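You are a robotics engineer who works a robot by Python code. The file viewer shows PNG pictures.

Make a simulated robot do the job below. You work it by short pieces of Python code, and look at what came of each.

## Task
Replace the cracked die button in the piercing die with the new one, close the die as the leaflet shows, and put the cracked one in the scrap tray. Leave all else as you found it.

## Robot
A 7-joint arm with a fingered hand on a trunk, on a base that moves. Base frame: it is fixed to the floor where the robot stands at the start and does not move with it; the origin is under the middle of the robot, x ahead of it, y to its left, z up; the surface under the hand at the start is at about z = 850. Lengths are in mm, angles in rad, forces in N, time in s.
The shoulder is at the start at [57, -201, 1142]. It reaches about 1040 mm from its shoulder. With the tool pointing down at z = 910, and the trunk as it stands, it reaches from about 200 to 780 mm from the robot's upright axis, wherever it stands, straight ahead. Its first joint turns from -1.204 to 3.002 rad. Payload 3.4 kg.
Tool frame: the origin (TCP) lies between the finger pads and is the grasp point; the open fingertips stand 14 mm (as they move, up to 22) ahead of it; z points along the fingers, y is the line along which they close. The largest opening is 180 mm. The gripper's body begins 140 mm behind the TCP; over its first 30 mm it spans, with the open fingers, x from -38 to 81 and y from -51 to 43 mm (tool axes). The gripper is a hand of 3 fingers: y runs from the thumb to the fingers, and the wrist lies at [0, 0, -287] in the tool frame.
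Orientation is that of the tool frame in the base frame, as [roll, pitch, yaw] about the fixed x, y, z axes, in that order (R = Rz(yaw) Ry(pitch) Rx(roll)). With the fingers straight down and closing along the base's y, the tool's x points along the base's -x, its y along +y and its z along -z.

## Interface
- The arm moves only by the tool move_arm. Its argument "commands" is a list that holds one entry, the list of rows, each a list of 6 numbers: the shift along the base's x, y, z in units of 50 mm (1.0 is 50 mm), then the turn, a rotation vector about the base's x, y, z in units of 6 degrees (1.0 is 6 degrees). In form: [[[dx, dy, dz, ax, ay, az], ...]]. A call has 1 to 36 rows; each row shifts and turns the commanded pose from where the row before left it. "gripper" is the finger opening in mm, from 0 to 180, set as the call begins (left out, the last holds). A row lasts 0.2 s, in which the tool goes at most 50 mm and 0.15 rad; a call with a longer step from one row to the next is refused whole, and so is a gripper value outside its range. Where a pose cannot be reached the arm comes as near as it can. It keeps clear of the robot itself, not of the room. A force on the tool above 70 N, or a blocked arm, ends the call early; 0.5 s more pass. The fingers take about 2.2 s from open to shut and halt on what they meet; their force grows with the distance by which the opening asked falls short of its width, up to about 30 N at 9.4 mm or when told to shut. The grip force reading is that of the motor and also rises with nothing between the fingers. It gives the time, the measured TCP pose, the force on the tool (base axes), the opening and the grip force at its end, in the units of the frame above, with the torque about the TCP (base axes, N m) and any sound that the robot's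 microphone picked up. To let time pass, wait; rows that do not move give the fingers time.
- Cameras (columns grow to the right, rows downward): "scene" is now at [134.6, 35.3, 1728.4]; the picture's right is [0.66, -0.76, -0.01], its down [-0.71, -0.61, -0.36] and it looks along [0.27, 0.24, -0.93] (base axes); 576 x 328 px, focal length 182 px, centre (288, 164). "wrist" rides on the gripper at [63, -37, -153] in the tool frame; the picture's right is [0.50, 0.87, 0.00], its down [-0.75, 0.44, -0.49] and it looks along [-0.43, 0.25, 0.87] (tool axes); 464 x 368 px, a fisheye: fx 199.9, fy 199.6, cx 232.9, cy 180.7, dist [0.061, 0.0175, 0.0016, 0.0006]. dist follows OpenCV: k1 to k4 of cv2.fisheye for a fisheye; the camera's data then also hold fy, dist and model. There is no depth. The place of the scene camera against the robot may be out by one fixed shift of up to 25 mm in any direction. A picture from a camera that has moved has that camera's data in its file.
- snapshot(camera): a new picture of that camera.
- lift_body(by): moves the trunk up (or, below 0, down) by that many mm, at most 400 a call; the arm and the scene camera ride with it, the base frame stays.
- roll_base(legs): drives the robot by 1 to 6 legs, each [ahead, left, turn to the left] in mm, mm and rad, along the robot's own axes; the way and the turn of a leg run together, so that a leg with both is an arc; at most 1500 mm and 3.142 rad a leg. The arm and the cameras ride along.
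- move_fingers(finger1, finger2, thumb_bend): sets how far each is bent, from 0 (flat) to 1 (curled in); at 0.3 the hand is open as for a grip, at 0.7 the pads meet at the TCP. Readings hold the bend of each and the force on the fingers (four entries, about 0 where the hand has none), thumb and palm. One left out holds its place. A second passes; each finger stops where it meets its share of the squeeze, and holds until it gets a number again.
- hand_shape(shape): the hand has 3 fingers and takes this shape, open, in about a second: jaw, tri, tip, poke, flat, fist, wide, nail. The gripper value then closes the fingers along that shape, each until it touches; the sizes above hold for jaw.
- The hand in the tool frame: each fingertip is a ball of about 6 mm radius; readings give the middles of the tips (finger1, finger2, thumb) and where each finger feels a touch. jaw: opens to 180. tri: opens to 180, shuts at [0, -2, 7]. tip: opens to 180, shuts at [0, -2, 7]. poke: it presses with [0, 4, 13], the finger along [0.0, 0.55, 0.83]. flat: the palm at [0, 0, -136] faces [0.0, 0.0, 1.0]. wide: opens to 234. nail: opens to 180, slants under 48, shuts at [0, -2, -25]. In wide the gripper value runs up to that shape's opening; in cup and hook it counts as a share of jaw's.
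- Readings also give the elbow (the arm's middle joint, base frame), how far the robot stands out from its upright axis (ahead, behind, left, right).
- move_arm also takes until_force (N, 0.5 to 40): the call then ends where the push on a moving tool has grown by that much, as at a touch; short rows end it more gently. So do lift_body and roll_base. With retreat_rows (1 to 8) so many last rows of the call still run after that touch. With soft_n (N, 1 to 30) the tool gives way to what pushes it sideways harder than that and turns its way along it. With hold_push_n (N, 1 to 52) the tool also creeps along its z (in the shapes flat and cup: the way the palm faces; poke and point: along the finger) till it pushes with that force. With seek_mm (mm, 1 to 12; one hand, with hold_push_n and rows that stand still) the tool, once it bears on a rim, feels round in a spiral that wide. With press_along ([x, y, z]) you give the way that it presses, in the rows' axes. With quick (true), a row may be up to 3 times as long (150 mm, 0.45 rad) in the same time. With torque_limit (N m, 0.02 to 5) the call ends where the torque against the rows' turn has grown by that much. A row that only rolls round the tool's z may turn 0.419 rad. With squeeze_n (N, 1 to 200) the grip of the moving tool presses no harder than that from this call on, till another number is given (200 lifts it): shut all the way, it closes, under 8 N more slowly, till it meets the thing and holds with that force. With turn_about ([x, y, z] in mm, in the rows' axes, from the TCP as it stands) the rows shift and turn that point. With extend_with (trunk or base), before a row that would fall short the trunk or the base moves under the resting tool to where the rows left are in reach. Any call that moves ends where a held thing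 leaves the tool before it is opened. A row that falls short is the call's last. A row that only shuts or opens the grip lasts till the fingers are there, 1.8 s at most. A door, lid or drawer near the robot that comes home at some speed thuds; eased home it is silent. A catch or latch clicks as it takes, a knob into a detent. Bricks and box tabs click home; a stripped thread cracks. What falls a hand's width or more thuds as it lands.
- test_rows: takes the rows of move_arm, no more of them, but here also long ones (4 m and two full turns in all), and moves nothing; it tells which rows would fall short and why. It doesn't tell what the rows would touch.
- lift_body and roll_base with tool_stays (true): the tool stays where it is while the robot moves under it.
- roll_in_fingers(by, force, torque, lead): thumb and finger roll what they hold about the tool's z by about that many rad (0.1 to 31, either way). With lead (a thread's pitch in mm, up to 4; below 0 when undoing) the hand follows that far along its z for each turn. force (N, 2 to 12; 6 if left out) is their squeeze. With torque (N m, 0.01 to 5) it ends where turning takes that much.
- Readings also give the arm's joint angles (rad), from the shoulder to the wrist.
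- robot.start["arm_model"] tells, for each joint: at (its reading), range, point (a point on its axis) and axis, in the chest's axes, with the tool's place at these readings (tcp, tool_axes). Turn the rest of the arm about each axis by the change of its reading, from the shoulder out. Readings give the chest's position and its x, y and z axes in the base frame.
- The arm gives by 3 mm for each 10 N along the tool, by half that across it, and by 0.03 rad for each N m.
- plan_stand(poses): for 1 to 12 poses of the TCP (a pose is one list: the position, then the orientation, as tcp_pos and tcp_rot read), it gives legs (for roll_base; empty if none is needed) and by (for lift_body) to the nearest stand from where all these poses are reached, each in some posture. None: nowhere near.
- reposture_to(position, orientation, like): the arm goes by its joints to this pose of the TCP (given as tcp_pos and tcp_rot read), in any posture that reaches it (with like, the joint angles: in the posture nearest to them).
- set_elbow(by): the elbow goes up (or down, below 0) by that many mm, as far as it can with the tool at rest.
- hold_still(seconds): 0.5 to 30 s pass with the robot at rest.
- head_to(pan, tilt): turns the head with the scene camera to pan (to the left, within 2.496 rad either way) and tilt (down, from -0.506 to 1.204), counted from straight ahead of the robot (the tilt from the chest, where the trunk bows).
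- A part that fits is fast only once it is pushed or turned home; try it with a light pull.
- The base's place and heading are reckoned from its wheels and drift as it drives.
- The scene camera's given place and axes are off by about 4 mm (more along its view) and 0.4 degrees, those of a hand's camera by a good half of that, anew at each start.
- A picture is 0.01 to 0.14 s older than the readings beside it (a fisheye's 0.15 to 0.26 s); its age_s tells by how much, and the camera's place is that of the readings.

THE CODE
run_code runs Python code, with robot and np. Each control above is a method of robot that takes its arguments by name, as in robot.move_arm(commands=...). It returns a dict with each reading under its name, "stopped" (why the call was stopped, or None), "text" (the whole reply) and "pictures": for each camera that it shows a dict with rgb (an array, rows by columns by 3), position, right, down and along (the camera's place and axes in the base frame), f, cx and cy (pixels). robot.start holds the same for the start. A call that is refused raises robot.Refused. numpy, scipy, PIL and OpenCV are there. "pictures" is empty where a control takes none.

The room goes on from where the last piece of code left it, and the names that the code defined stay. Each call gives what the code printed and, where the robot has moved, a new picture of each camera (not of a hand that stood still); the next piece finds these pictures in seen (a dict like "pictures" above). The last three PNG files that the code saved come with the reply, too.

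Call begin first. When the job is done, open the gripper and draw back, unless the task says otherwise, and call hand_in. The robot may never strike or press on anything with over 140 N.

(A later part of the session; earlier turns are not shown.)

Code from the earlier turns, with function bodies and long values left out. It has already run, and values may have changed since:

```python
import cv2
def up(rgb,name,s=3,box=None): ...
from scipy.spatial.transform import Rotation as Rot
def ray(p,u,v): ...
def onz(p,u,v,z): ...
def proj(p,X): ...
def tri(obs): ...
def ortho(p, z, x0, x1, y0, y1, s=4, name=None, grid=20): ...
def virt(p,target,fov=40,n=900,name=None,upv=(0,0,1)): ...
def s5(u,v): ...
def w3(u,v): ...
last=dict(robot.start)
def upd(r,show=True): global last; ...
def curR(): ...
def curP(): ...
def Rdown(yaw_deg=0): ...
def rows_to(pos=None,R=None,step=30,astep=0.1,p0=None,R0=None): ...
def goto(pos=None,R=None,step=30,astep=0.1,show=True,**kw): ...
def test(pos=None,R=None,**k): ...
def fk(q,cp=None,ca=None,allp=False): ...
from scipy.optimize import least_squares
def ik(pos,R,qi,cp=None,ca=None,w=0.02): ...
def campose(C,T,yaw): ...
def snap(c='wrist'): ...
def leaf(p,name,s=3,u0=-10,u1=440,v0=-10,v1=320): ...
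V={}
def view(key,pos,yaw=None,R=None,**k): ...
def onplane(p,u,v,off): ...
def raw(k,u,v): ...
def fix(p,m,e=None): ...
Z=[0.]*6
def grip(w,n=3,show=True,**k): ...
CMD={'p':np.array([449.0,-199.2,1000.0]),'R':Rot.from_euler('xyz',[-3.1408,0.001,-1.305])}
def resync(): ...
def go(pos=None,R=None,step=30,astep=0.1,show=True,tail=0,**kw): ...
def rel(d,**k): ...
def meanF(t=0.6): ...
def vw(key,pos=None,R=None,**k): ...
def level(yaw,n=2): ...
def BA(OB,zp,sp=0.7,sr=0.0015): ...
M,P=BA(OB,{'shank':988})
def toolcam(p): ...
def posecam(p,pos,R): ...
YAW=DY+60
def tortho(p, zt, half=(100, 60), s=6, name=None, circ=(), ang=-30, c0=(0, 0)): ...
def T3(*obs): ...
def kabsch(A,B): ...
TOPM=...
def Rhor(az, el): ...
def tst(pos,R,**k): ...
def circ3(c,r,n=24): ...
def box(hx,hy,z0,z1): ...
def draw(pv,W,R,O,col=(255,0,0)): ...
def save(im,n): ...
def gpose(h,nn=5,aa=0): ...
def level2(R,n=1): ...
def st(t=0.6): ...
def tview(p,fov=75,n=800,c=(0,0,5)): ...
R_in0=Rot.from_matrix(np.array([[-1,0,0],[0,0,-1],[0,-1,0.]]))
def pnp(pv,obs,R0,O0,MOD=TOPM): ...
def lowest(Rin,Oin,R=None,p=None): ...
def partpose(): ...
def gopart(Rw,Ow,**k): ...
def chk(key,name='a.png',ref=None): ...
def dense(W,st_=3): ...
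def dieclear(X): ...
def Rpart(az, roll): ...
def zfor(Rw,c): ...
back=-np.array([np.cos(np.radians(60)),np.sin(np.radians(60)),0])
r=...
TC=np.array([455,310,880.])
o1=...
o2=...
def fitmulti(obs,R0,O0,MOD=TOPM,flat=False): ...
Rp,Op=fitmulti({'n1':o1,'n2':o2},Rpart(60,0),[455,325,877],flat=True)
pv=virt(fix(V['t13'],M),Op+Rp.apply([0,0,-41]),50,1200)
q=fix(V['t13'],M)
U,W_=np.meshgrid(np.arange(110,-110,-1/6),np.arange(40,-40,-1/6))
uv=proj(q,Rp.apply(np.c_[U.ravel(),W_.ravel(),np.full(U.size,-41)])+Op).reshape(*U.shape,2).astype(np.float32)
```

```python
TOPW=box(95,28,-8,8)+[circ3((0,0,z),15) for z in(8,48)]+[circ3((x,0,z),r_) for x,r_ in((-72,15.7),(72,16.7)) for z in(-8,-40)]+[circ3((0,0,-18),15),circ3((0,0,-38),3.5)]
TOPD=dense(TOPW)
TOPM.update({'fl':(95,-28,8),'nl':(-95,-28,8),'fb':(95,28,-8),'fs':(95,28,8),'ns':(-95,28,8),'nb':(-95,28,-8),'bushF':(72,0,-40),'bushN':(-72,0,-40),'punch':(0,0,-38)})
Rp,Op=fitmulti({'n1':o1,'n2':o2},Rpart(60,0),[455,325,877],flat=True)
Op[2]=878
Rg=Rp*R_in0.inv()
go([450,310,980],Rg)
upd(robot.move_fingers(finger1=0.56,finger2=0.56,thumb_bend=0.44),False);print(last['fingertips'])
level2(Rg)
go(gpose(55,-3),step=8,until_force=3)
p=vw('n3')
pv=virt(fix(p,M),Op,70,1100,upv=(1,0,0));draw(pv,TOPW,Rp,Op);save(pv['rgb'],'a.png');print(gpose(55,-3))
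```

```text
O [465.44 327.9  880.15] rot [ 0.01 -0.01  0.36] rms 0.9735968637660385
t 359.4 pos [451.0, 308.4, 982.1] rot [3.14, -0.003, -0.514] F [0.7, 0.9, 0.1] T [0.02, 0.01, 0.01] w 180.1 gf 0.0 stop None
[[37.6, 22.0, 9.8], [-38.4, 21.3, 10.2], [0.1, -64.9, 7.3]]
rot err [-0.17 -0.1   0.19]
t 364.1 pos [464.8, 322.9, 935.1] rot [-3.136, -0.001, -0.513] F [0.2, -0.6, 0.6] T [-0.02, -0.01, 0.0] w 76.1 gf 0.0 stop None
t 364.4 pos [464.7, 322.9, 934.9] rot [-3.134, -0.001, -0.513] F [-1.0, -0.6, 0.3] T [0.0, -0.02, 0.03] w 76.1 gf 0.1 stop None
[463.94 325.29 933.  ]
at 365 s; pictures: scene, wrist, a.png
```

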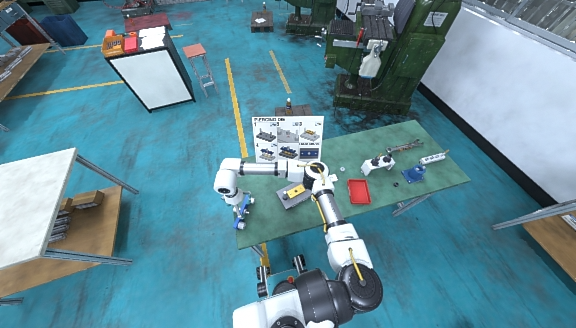

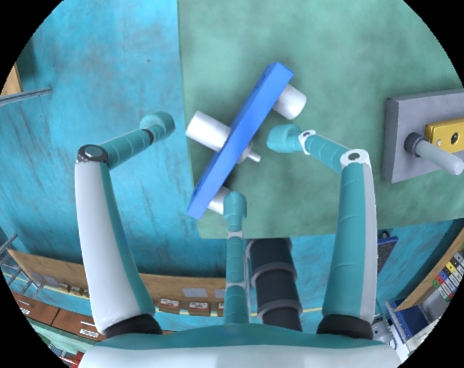

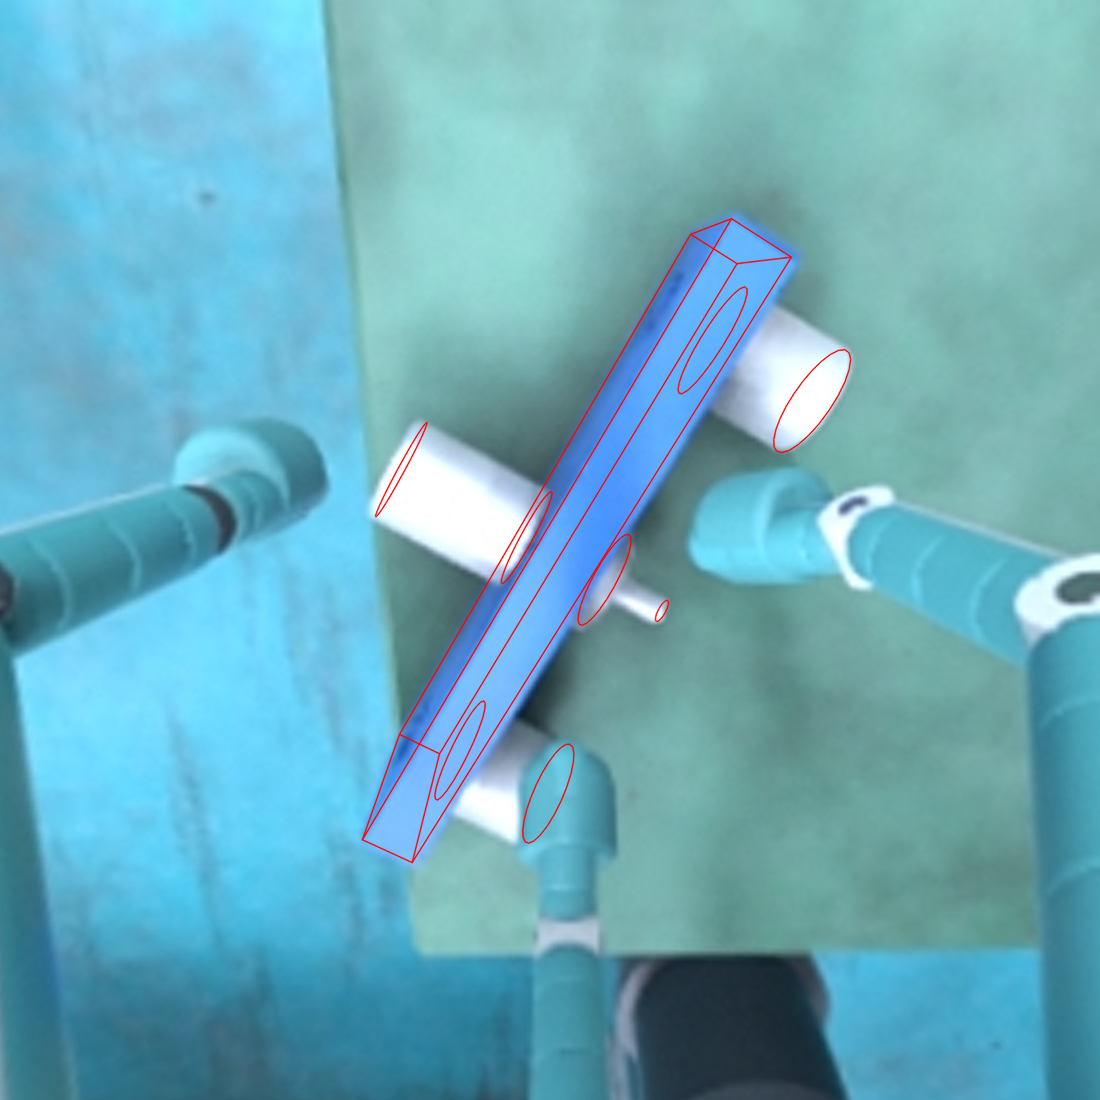

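```python
CMD['p']=CMD['p']+[0.8,-2,2]
upd(robot.move_fingers(finger1=0.578,finger2=0.578),False);print(last['fingertips'])
r=go(gpose(1,-3.5),step=3,until_force=2.5)
if not r['stopped']:
    r=go(gpose(1,1.5),step=0.7,until_force=1.5,squeeze_n=20);st()
p=vw('n4')
b_=tview(p);Rin=R_in0;Oin=np.array([0,1.5,1]);draw(b_,TOPW,Rin,Oin);save(b_['rgb'],'a.png')
```

```text
[[30.7, 17.5, 7.0], [-30.8, 18.3, 7.4], [0.1, -64.9, 7.3]]
t 370.1 pos [463.7, 327.5, 879.3] rot [-3.134, -0.001, -0.513] F [0.2, 0.1, 0.1] T [-0.01, 0.02, -0.02] w 74.1 gf 0.0 stop None
t 372.0 pos [464.3, 331.3, 878.5] rot [-3.134, -0.001, -0.513] F [0.4, -0.2, -0.3] T [0.0, 0.01, -0.01] w 74.1 gf 0.0 stop None
F [-0.09 -0.21 -0.13] T [0.02, 0.0, 0.0] ff [0.1, 0.0, 0.0, 0.0, 0.0, 0.1] tips [[30.7, 17.5, 7.0], [-30.8, 18.3, 7.4], [0.1, -64.9, 7.3]] touch None bend [0.57, 0.57, 0.44] None
t 372.8 pos [464.4, 331.5, 878.6] rot [-3.134, -0.001, -0.513] F [-0.2, 0.0, 0.0] T [-0.03, 0.02, -0.05] w 74.1 gf 0.3 stop None
at 373 s; pictures: scene, wrist, a.png
```

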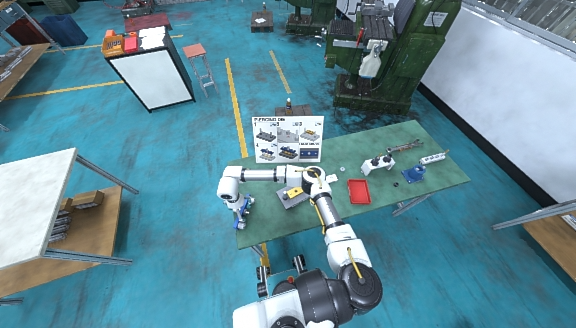

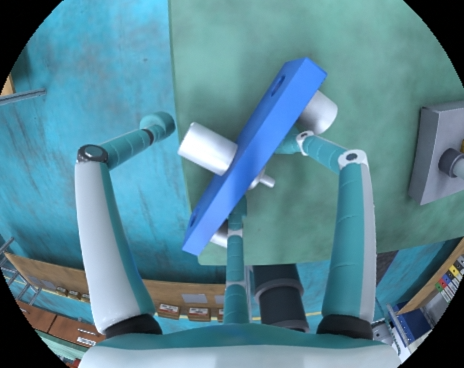

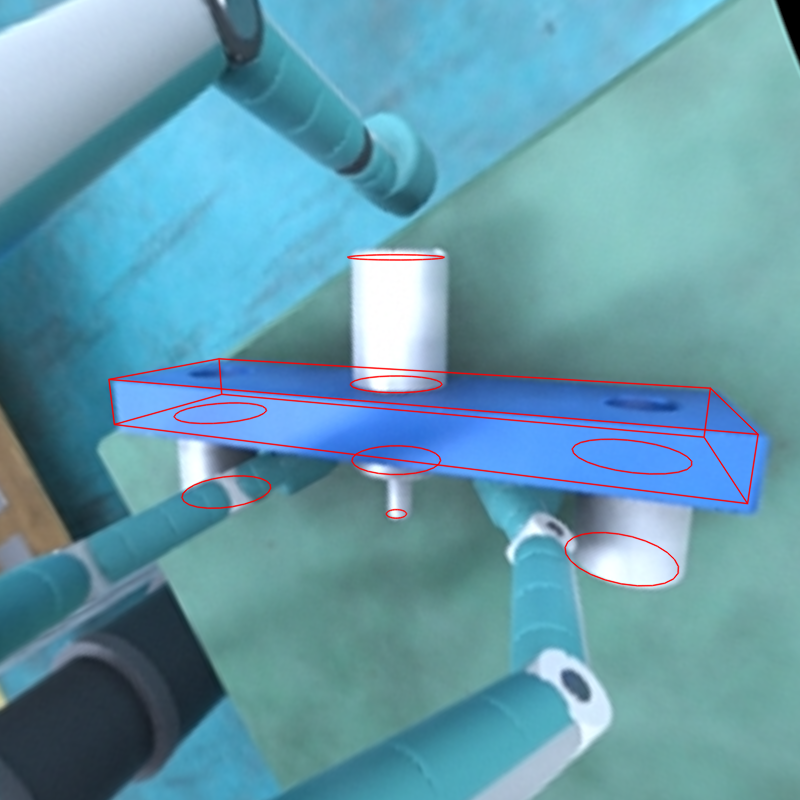

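```python
upd(robot.move_arm(commands=[[Z]],squeeze_n=14),False)
upd(robot.move_fingers(finger1=0.7,finger2=0.7,thumb_bend=0.7),False);st(1)
nv=Rp.apply([0,0,1.])
for sq in (26,38):
    upd(robot.move_arm(commands=[[Z]],squeeze_n=sq),False)
    upd(robot.move_fingers(thumb_bend=0.7),False);st(1)
    rel(nv*1.5,step=0.7,show=False);st()
chk('n5')
```

```text
F [-0.29 -1.23  1.55] T [-0.07, 0.01, -0.04] ff [3.0, 3.1, 0.0, 0.0, 4.6, 0.0] tips [[25.5, 16.1, 10.8], [-26.1, 16.0, 11.4], [0.5, -53.1, 9.1]] touch [[25.9, 12.1, 11.4], [-26.0, 11.9, 12.6], [0.6, -48.8, 9.9]] bend [0.59, 0.59, 0.45] None
F [1.94 2.06 1.21] T [-0.03, 0.0, -0.01] ff [4.2, 4.3, 0.0, 0.1, 11.1, 0.0] tips [[26.4, 17.4, 12.3], [-25.9, 17.4, 12.5], [0.0, -50.1, 9.5]] touch [[26.0, 13.7, 12.4], [-26.2, 13.4, 11.5], [0.1, -47.0, 8.4]] bend [0.58, 0.58, 0.52] None
F [-0.18  0.32  1.97] T [-0.05, 0.03, -0.01] ff [5.0, 5.1, 0.0, 0.0, 10.3, 0.0] tips [[25.4, 18.0, 12.1], [-26.4, 17.5, 11.5], [0.1, -49.2, 9.0]] touch [[25.8, 12.5, 12.0], [-26.3, 13.0, 11.9], [0.2, -47.1, 8.5]] bend [0.58, 0.58, 0.52] None
F [0.91 1.55 2.84] T [0.04, 0.0, -0.03] ff [5.5, 5.5, 0.0, 0.0, 12.7, 0.0] tips [[25.4, 18.0, 12.1], [-26.4, 17.5, 11.5], [-0.3, -49.2, 10.8]] touch [[26.2, 14.2, 11.7], [-26.2, 14.4, 12.6], [-0.1, -45.9, 9.6]] bend [0.58, 0.58, 0.54] None
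F [-0.44  0.44  2.4 ] T [0.06, 0.04, 0.05] ff [6.0, 6.1, 0.1, 0.1, 12.2, 0.1] tips [[26.3, 19.4, 12.0], [-26.4, 19.4, 12.1], [-0.3, -49.2, 10.8]] touch [[25.3, 15.0, 12.8], [-26.1, 15.3, 12.3], [0.5, -45.0, 10.4]] bend [0.58, 0.58, 0.54] None
at 384 s; pictures: scene, wrist, a.png
```

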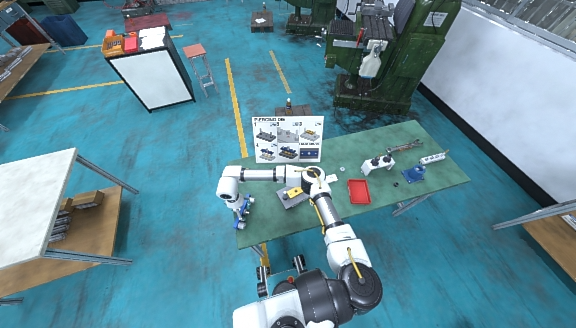

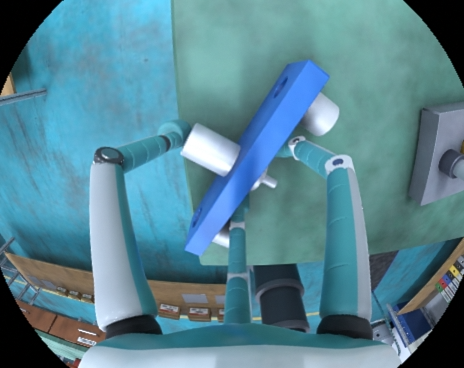

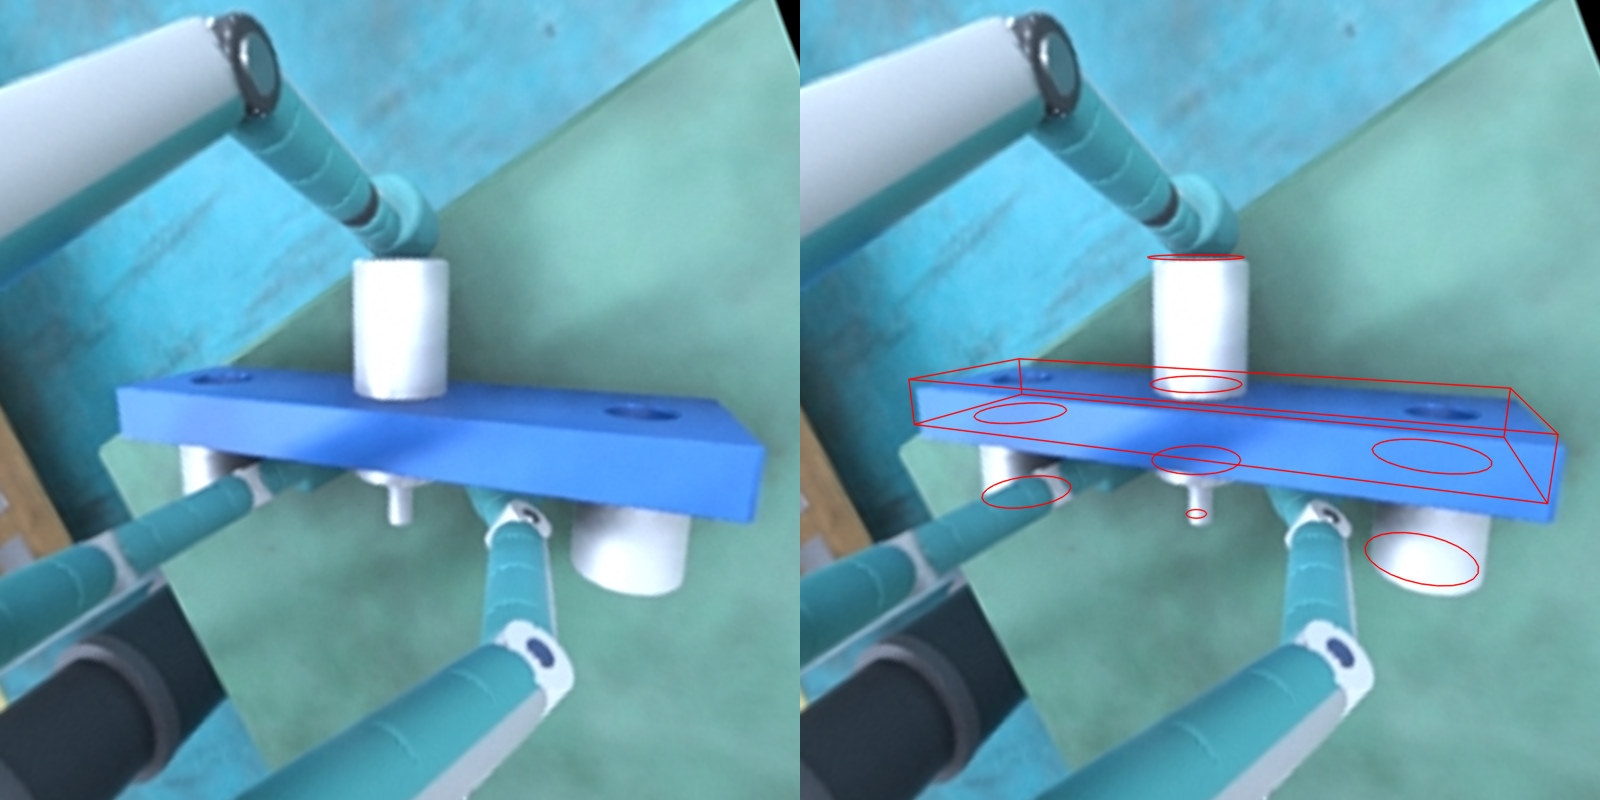

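```python
Oin=np.array([1,4.5,1.]);Rin=R_in0
Rw,Ow=partpose();piv=Ow+Rw.apply([0,-28,-9])
R1=Rpart(60.4,16);O1=piv-R1.apply([0,-28,-9])+[0,0,3]
gopart(R1,O1,step=1,astep=0.02);st()
for i in range(4):
    r=rel([0,0,2.5],step=1,show=False);st()
    if r['stopped']:break
chk('n6')
```

```text
t 387.2 pos [462.5, 327.5, 884.1] rot [-2.863, 0.006, -0.517] F [-0.4, -1.3, -5.9] T [-0.01, -0.04, -0.03] w 57.6 gf 12.1 stop None
F [-0.31 -0.91 -4.97] T [-0.02, -0.01, 0.0] ff [6.8, 6.7, 0.0, 0.0, 11.1, 0.1] tips [[26.2, 20.5, 11.9], [-26.6, 20.2, 12.7], [0.0, -47.9, 9.8]] touch [[26.5, 16.0, 12.4], [-26.2, 15.6, 11.5], [0.3, -44.1, 9.4]] bend [0.58, 0.58, 0.55] None
F [ 0.05 -0.3  -7.08] T [0.05, -0.04, -0.05] ff [6.5, 6.6, 0.1, 0.0, 11.0, 0.1] tips [[26.2, 20.5, 11.9], [-26.6, 20.2, 12.7], [0.4, -47.0, 10.3]] touch [[25.5, 16.4, 11.8], [-26.8, 15.6, 12.8], [0.2, -43.8, 10.0]] bend [0.58, 0.58, 0.55] None
F [ 0.01 -0.03 -7.52] T [0.06, 0.0, 0.0] ff [6.8, 6.8, 0.0, 0.1, 10.8, 0.1] tips [[26.2, 20.5, 11.9], [-26.6, 20.2, 12.7], [0.4, -47.0, 10.3]] touch [[26.0, 16.2, 12.3], [-26.6, 16.7, 11.6], [0.1, -44.5, 10.0]] bend [0.58, 0.58, 0.55] None
F [-0.28 -0.18 -8.34] T [0.03, -0.01, -0.01] ff [6.9, 6.8, 0.0, 0.0, 10.9, 0.0] tips [[26.2, 20.5, 11.9], [-26.6, 20.2, 12.7], [0.4, -47.0, 10.3]] touch [[25.8, 15.2, 12.3], [-25.8, 15.3, 12.5], [-0.2, -43.5, 10.3]] bend [0.58, 0.58, 0.55] None
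F [ 0.1   0.09 -8.24] T [0.03, -0.02, 0.03] ff [7.0, 7.0, 0.0, 0.0, 11.0, 0.0] tips [[26.2, 20.5, 11.9], [-26.6, 20.2, 12.7], [0.4, -47.0, 10.3]] touch [[26.6, 15.6, 13.2], [-25.7, 16.1, 13.0], [-0.2, -44.1, 9.8]] bend [0.57, 0.58, 0.55] None
at 395 s; pictures: scene, wrist, a.png
```

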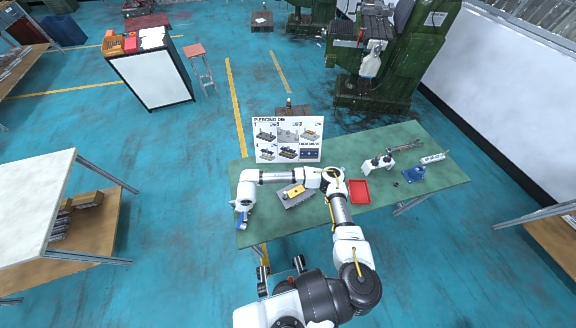

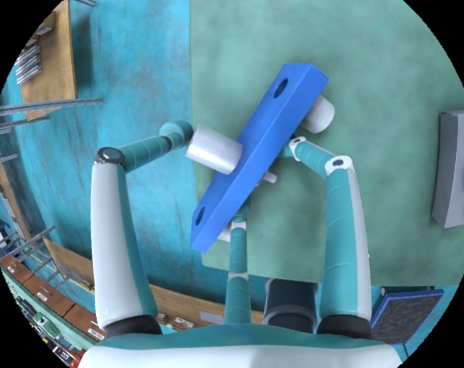

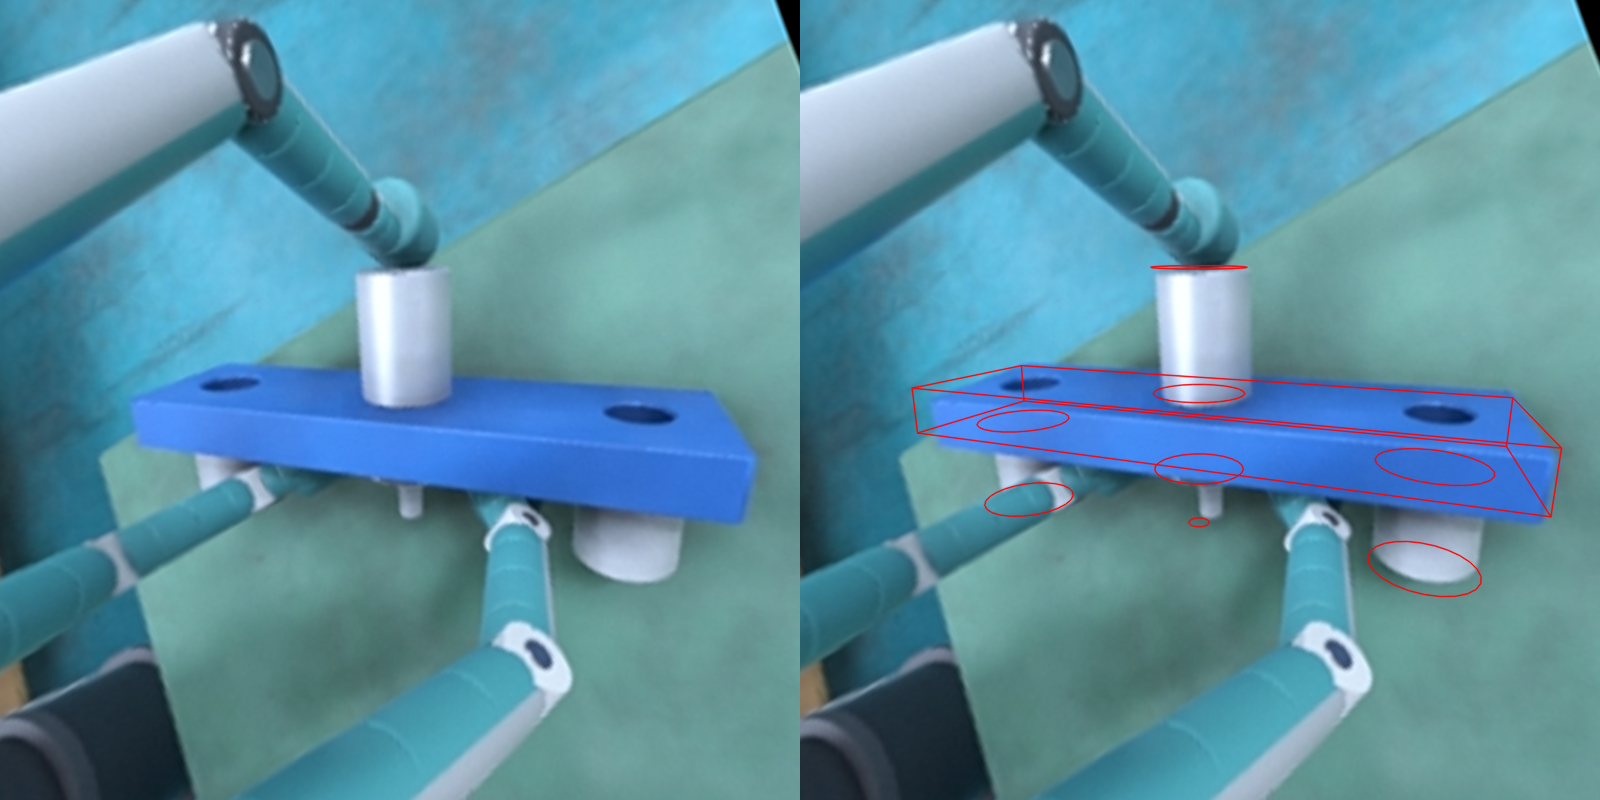

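```python
Rin,Oin=pnp(tview(V['n6']),dict(fs=(132,401),fb=(139,444),ns=(756,457),nb=(743,524),fl=(232,364),nl=(710,391),hF=(231,383),hN=(639,413),punch=(410,513),shank=(403,270)),R_in0,[0,5,5])
print(lowest(Rin,Oin))
for roll,c in ((28,8),(42,11),(55,12),(68,12)):
    R1=Rpart(58,roll);O1=np.array([432,262,zfor(R1,c)])
    r=gopart(R1,O1,step=3,astep=0.025,show=False);st();print(last['joint angles'],r['stopped'])
    if r['stopped'] or last['force'][2]>-5:break
chk('n7')
```

```text
O [1.79 6.58 7.71] rot [ 5.88  0.06 -0.35] rms 1.8759333671945828
[385.1  328.11 854.76]
F [ 0.2   0.45 -8.43] T [0.06, 0.02, -0.01] ff [7.3, 7.2, 0.0, 0.0, 10.6, 0.0] tips [[26.4, 21.0, 12.1], [-26.6, 20.2, 12.7], [0.4, -47.0, 10.3]] touch [[26.2, 17.3, 12.4], [-26.5, 16.6, 12.1], [0.7, -44.7, 10.2]] bend [0.57, 0.58, 0.55] None
[1.258, 0.56, -1.466, 2.009, -2.018, 1.267, 0.44] None
F [-0.32  0.27 -8.53] T [0.07, 0.01, 0.04] ff [7.8, 7.8, 0.0, 0.1, 10.0, 0.0] tips [[26.4, 21.0, 12.1], [-26.6, 21.4, 12.0], [0.4, -47.0, 10.3]] touch [[26.0, 17.1, 12.3], [-25.8, 16.7, 11.5], [0.0, -43.1, 9.9]] bend [0.57, 0.57, 0.55] None
[1.161, 0.723, -1.429, 2.157, -2.173, 1.049, 0.457] None
F [-0.09 -0.06 -8.32] T [0.0, 0.03, -0.01] ff [8.3, 8.2, 0.0, 0.0, 9.7, 0.0] tips [[25.7, 21.7, 12.4], [-25.3, 22.2, 11.5], [0.2, -46.4, 10.6]] touch [[25.8, 17.6, 11.8], [-25.9, 17.9, 12.4], [0.2, -42.4, 10.0]] bend [0.57, 0.57, 0.56] None
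[1.045, 0.855, -1.41, 2.239, -2.365, 0.794, 0.489] None
F [-0.02 -0.31 -8.43] T [-0.03, 0.03, 0.0] ff [8.6, 8.6, 0.0, 0.0, 9.3, 0.0] tips [[26.4, 22.0, 11.8], [-25.3, 22.2, 11.5], [0.0, -45.5, 10.2]] touch [[26.3, 18.8, 12.6], [-25.9, 18.9, 11.8], [0.8, -41.4, 9.8]] bend [0.57, 0.57, 0.56] None
[0.85, 0.953, -1.347, 2.255, -2.604, 0.51, 0.536] None
at 411 s; pictures: scene, wrist, a.png
```

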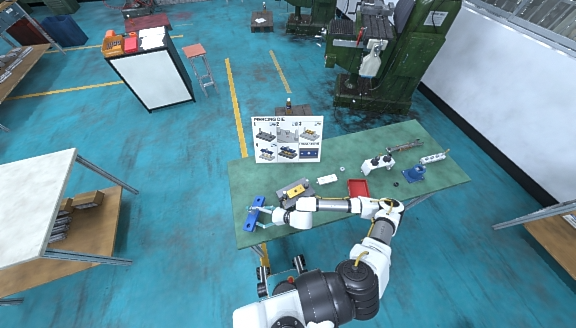

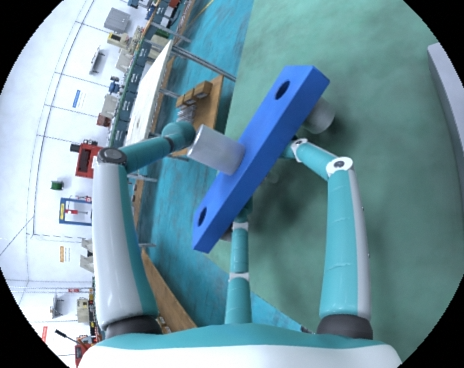

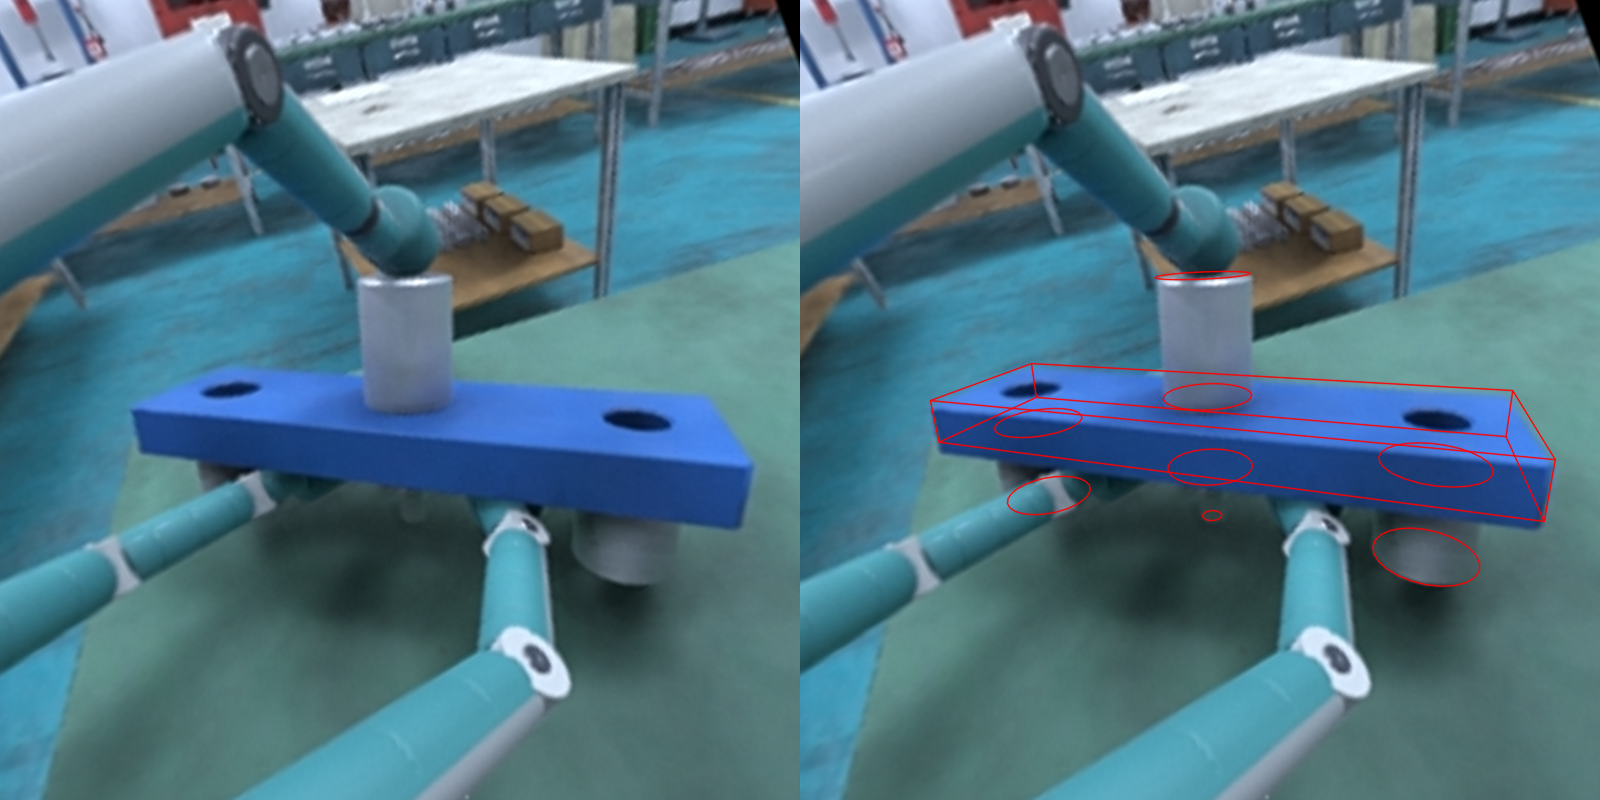

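```python
Oin=Oin+[0,2.2,0]
for roll in (79,89.3):
    R1=Rpart(58,roll);O1=np.array([432,262,zfor(R1,9)])
    r=gopart(R1,O1,step=3,astep=0.02,show=False);st();print(last['joint angles'],np.degrees((curR()*CMD['R'].inv()).as_rotvec()))
    if r['stopped'] or last['force'][2]>-5:break
for i in range(12):
    r=rel([0,0,-2],step=1,show=False);F=meanF();print(round(CMD['p'][2],1),last['tcp_pos'],F,last['torque'],last['finger forces'],last.get('touch'),r['stopped'])
    if F[2]>5 or r['stopped']:break
chk('n8')
```

```text
F [ 0.34  0.18 -8.68] T [-0.05, 0.03, -0.04] ff [8.7, 8.6, 0.0, 0.0, 9.1, 0.1] tips [[26.4, 22.0, 11.8], [-25.8, 23.5, 11.8], [0.0, -45.5, 10.2]] touch [[26.0, 18.5, 12.7], [-25.9, 18.7, 12.5], [-0.4, -41.0, 10.0]] bend [0.57, 0.57, 0.56] None
[0.478, 0.956, -1.086, 2.164, -2.59, 0.227, 0.293] [0.26 0.16 0.11]
F [ 0.04 -0.31 -8.37] T [-0.05, 0.03, 0.0] ff [8.8, 8.6, 0.0, 0.1, 9.2, 0.0] tips [[26.4, 22.0, 11.8], [-25.8, 23.5, 11.8], [0.0, -45.5, 10.2]] touch [[26.1, 19.5, 12.0], [-26.1, 19.2, 12.1], [0.2, -40.5, 9.7]] bend [0.57, 0.57, 0.56] None
[0.377, 0.932, -1.096, 2.021, -2.452, -0.096, 0.051] [0.04 0.43 0.05]
906.8 [424.9, 255.5, 905.3] [ 0.09 -0.21 -8.32] [-0.04, 0.02, -0.02] [8.8, 8.7, 0.0, 0.1, 9.1, 0.0] [[25.8, 18.9, 11.5], [-26.1, 18.5, 11.9], [-0.2, -41.1, 9.9]] None
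904.8 [423.8, 257.1, 904.5] [-0.08 -0.22 -8.  ] [-0.06, 0.04, -0.01] [8.8, 8.6, 0.0, 0.0, 9.0, 0.0] [[26.1, 20.7, 11.8], [-25.9, 19.2, 12.4], [-0.2, -40.9, 10.2]] None
902.8 [424.4, 256.8, 900.6] [-0.24 -0.08 -8.2 ] [-0.08, 0.01, 0.01] [8.6, 8.7, 0.0, 0.0, 9.2, 0.0] [[25.4, 19.5, 12.7], [-25.3, 19.0, 12.0], [0.6, -41.0, 10.3]] None
900.8 [423.6, 257.6, 899.8] [-0.37 -0.34 -6.89] [-0.06, -0.06, -0.02] [7.4, 8.7, 0.0, 0.1, 9.7, 0.0] [[25.4, 18.9, 12.0], [-25.3, 19.3, 11.0], [0.3, -41.4, 10.0]] None
898.8 [423.8, 256.8, 899.6] [-1.23  0.64 -2.32] [0.0, -0.11, -0.02] [6.7, 7.0, 0.1, 0.0, 11.7, 0.0] [[25.6, 18.4, 11.4], [-26.4, 18.6, 11.7], [0.3, -42.5, 9.3]] None
896.8 [423.6, 257.5, 897.8] [0.49 1.58 0.88] [0.05, -0.11, -0.03] [5.8, 6.1, 0.0, 0.0, 13.1, 0.0] [[26.8, 15.8, 11.8], [-25.1, 16.2, 11.9], [0.4, -44.2, 10.1]] None
894.8 [422.6, 257.2, 897.3] [0.55 1.06 2.34] [0.09, -0.08, 0.03] [5.2, 5.6, 0.1, 0.0, 14.0, 0.1] [[26.7, 15.4, 11.7], [-25.2, 14.3, 11.5], [0.5, -44.6, 10.0]] None
892.8 [424.5, 257.3, 895.7] [-0.37 -0.06  4.87] [0.11, -0.14, -0.04] [4.7, 5.1, 0.0, 0.0, 14.9, 0.0] [[26.8, 13.8, 11.7], [-25.4, 13.5, 11.9], [0.2, -45.9, 10.0]] None
890.8 [423.5, 257.7, 894.3] [-0.78 -0.5   7.1 ] [0.14, -0.15, 0.0] [4.2, 4.6, 0.0, 0.0, 15.5, 0.0] [[25.9, 13.7, 11.2], [-25.4, 12.9, 11.6], [-0.8, -47.6, 9.4]] None
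at 429 s; pictures: scene, wrist, a.png
```

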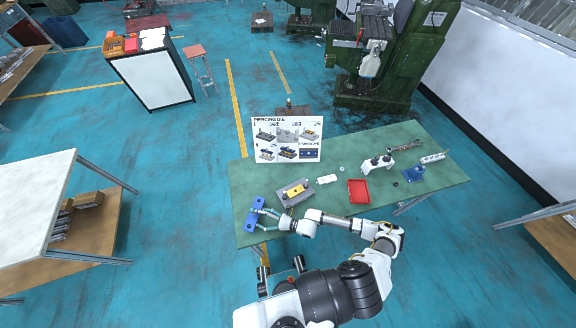

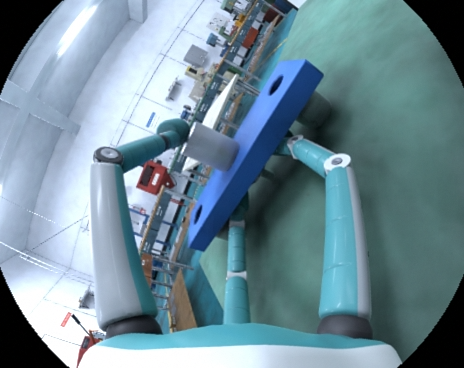

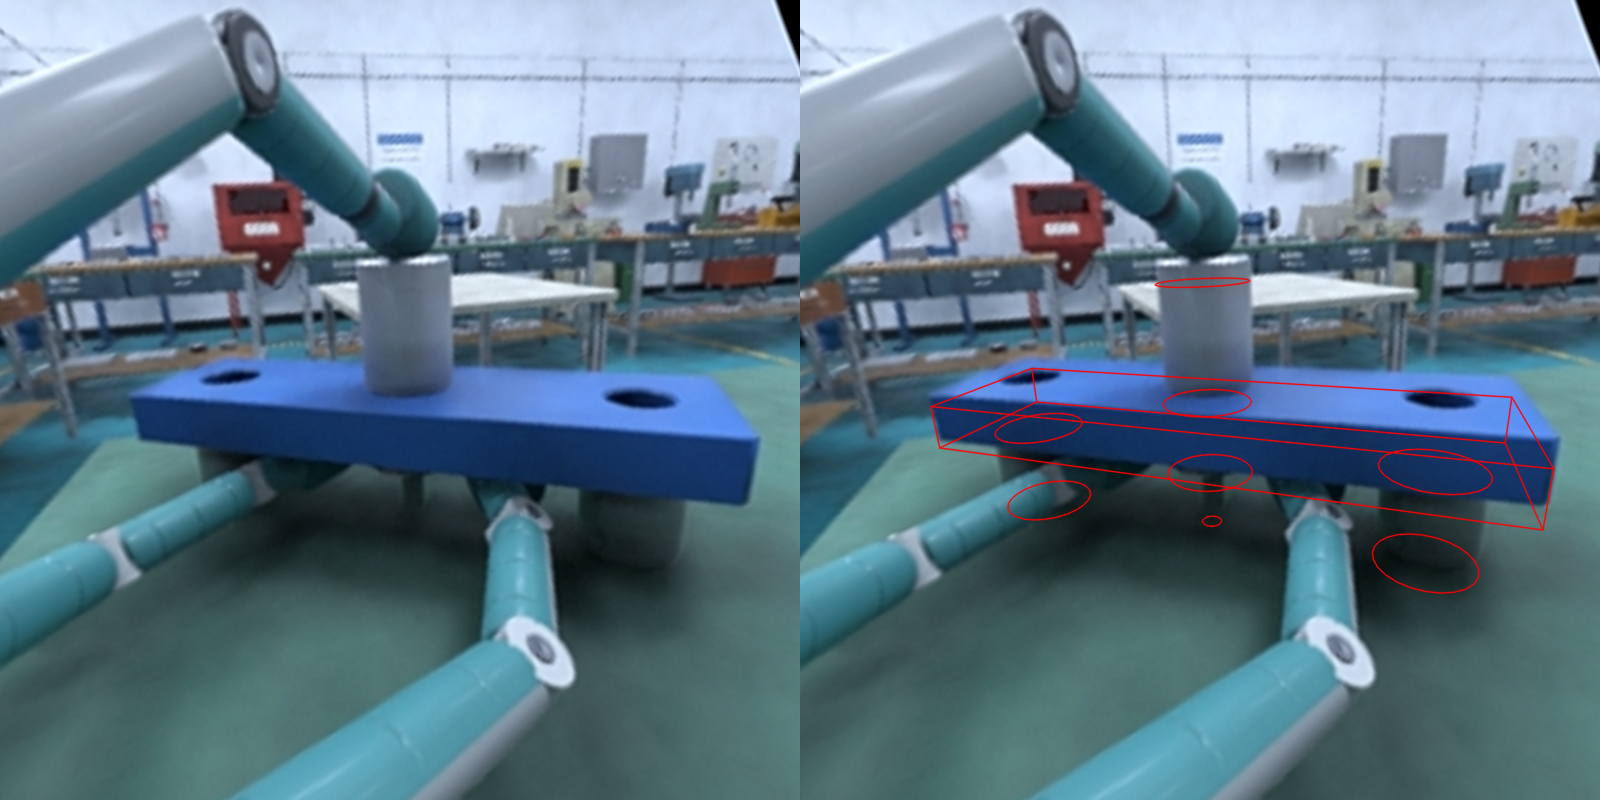

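```python
upd(robot.move_fingers(finger1=0.53,finger2=0.53),False);st(1.5);print(last['tcp_pos'],last['tcp_rot'])
chk('n9')
```

```text
F [-1.06 -0.39  3.68] T [0.06, -0.08, -0.01] ff [0.1, 0.0, 0.0, 0.1, 3.8, 0.0] tips [[35.8, 22.8, 12.2], [-35.0, 23.0, 11.4], [-0.4, -55.0, 9.9]] touch [None, None, [0.1, -51.2, 10.3]] bend [0.53, 0.54, 0.43] None
[423.1, 257.5, 889.5] [-1.681, 0.011, -0.556]
at 432 s; pictures: scene, wrist, a.png
```

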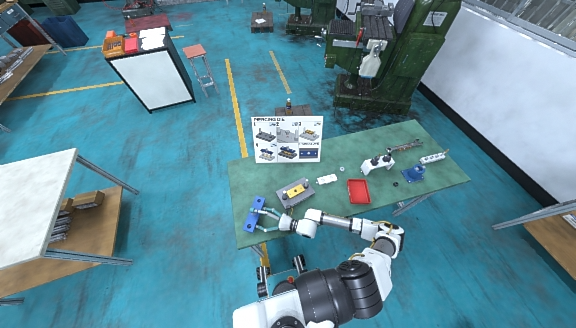

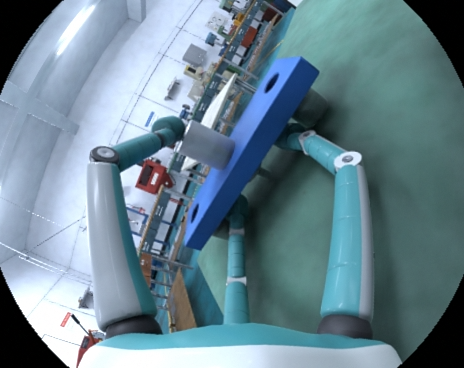

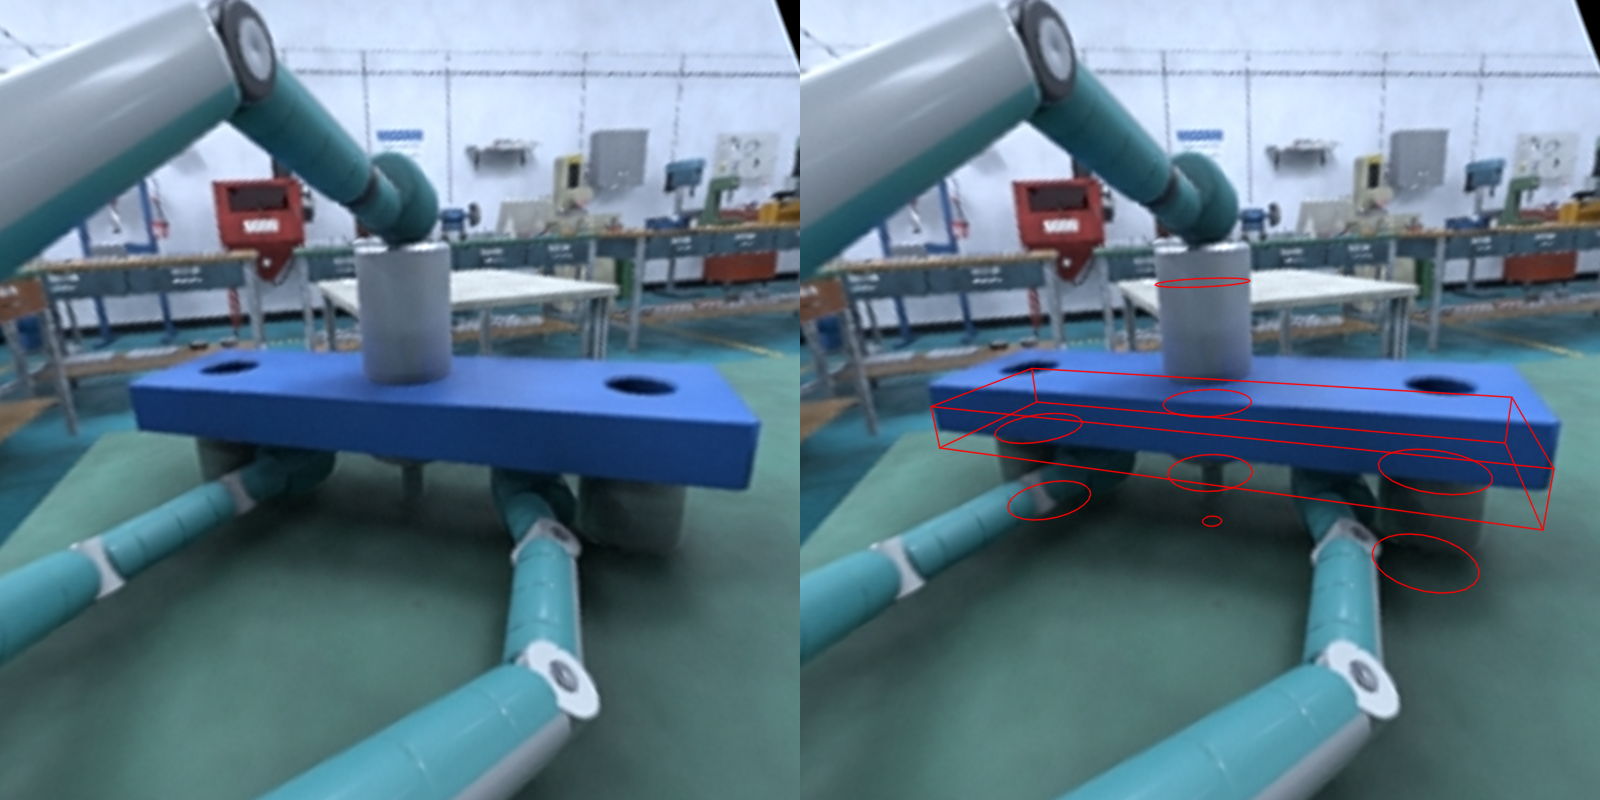

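```python
r=rel([0,0,1.5],step=0.7,show=False);st()
upd(robot.move_fingers(finger1=0.53,finger2=0.53,thumb_bend=0.39),False);st(1.5);print(last['tcp_pos'])
back=-np.array([np.cos(np.radians(58)),np.sin(np.radians(58)),0])
if max(last['finger forces'])<0.4:
    r=rel(back*24,step=1.2,until_force=1.2);st()
    if not r['stopped']: r=rel(back*34,step=2.5,until_force=1.5);st()
chk('n10')
```

```text
F [-0.22 -0.03  1.77] T [0.0, -0.01, 0.02] ff [0.0, 0.0, 0.1, 0.0, 2.2, 0.1] tips [[35.8, 22.8, 12.2], [-35.0, 23.0, 11.4], [0.4, -53.6, 10.3]] touch [None, None, [-0.6, -49.6, 9.4]] bend [0.53, 0.54, 0.43] None
F [-0.11  0.18  0.15] T [-0.02, -0.01, -0.01] ff [0.0, 0.0, 0.0, 0.0, 0.1, 0.0] tips [[38.3, 21.9, 6.9], [-39.1, 23.6, 6.8], [0.1, -74.7, 8.1]] touch None bend [0.53, 0.53, 0.39] None
[424.4, 258.0, 892.1]
t 440.7 pos [412.4, 240.1, 891.5] rot [-1.687, 0.012, -0.555] F [-0.1, 0.4, -0.1] T [-0.02, -0.04, -0.01] w 90.0 gf 0.0 stop None
F [ 0.09  0.33 -0.06] T [-0.02, -0.03, -0.01] ff [0.0, 0.1, 0.0, 0.0, 0.0, 0.1] tips [[38.3, 21.9, 6.9], [-39.1, 23.6, 6.8], [0.1, -74.7, 8.1]] touch None bend [0.53, 0.53, 0.39] None
t 444.6 pos [393.8, 207.1, 891.3] rot [-1.687, 0.012, -0.555] F [-0.9, -0.3, 0.2] T [0.0, 0.01, 0.01] w 90.0 gf 0.0 stop None
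F [0.06 0.15 0.06] T [-0.01, 0.0, 0.01] ff [0.0, 0.0, 0.0, 0.1, 0.1, 0.0] tips [[38.3, 21.9, 6.9], [-39.1, 23.6, 6.8], [0.1, -74.7, 8.1]] touch None bend [0.53, 0.53, 0.39] None
at 446 s; pictures: scene, wrist, a.png
```

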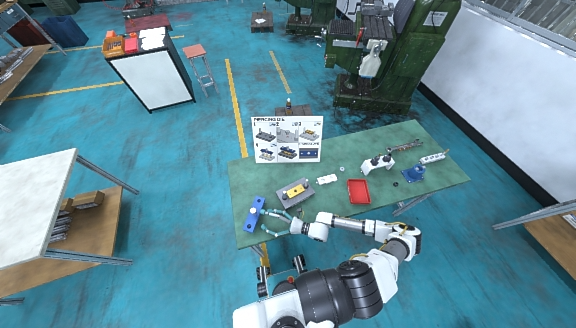

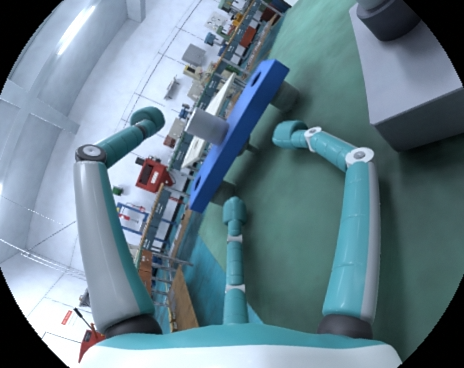

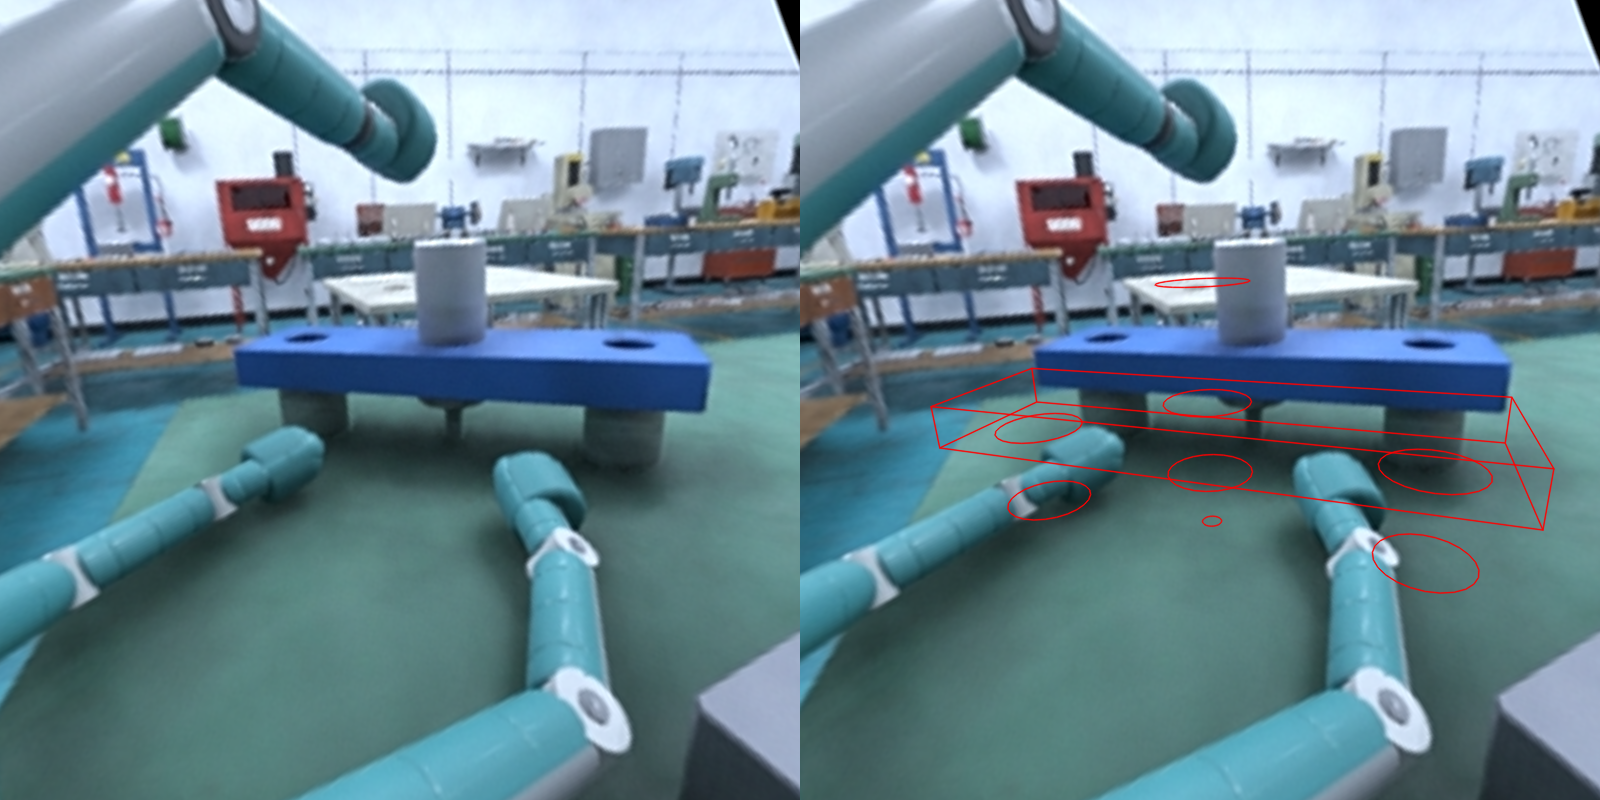

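```python
r=rel([-3,-5,25],step=4,until_force=2)
go([392,200,1010],Rhor(58,15),step=12,astep=0.05)
go([410,190,1030],Rhor(58,55),step=10,astep=0.08)
go([450,150,1040],Rhor(58,90),step=12,astep=0.08,gripper=120)
print(last['joint angles'])
go([499,13,1030],Rdown(YAW),step=20)
level2(Rdown(YAW))
p=vw('e1',[499,13,1000],None,step=10)
print(last['joint angles'])
tortho(p,last['tcp_pos'][2]-900,(110,70),6,'a.png',[(0,0,9),(72,0,15),(-72,0,15),(36,0,4),(-36,0,4)]);
```

```text
t 448.1 pos [391.0, 202.1, 918.0] rot [-1.687, 0.012, -0.555] F [-0.5, 0.2, -0.1] T [-0.01, -0.01, 0.0] w 90.0 gf 0.0 stop None
t 450.6 pos [388.4, 199.2, 1009.6] rot [-1.832, 0.006, -0.557] F [1.1, 0.8, 0.2] T [0.02, 0.02, -0.01] w 90.0 gf 0.0 stop None
t 453.3 pos [408.1, 191.3, 1030.7] rot [-2.533, 0.005, -0.559] F [1.1, -1.5, 0.6] T [-0.01, -0.02, -0.01] w 90.0 gf 0.1 stop None
t 456.1 pos [446.6, 151.2, 1039.4] rot [3.139, 0.002, -0.561] F [-0.1, 0.9, 0.1] T [0.02, -0.02, 0.01] w 120.7 gf 0.0 stop None
[1.457, 0.567, -1.272, 1.838, -1.625, 1.82, 0.236]
t 459.2 pos [497.5, 14.1, 1027.7] rot [3.135, 0.008, -1.831] F [0.5, 0.0, 0.0] T [0.04, 0.03, -0.01] w 120.7 gf 0.0 stop None
rot err [-0.13 -0.06 -0.12]
t 461.2 pos [497.0, 12.3, 998.3] rot [-3.14, -0.002, -1.832] F [0.5, 0.0, 0.6] T [0.03, -0.04, -0.02] w 120.7 gf 0.1 stop None
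[1.44, 0.866, -1.325, 1.772, -1.649, 1.719, 1.148]
at 462 s; pictures: scene, wrist, a.png
```

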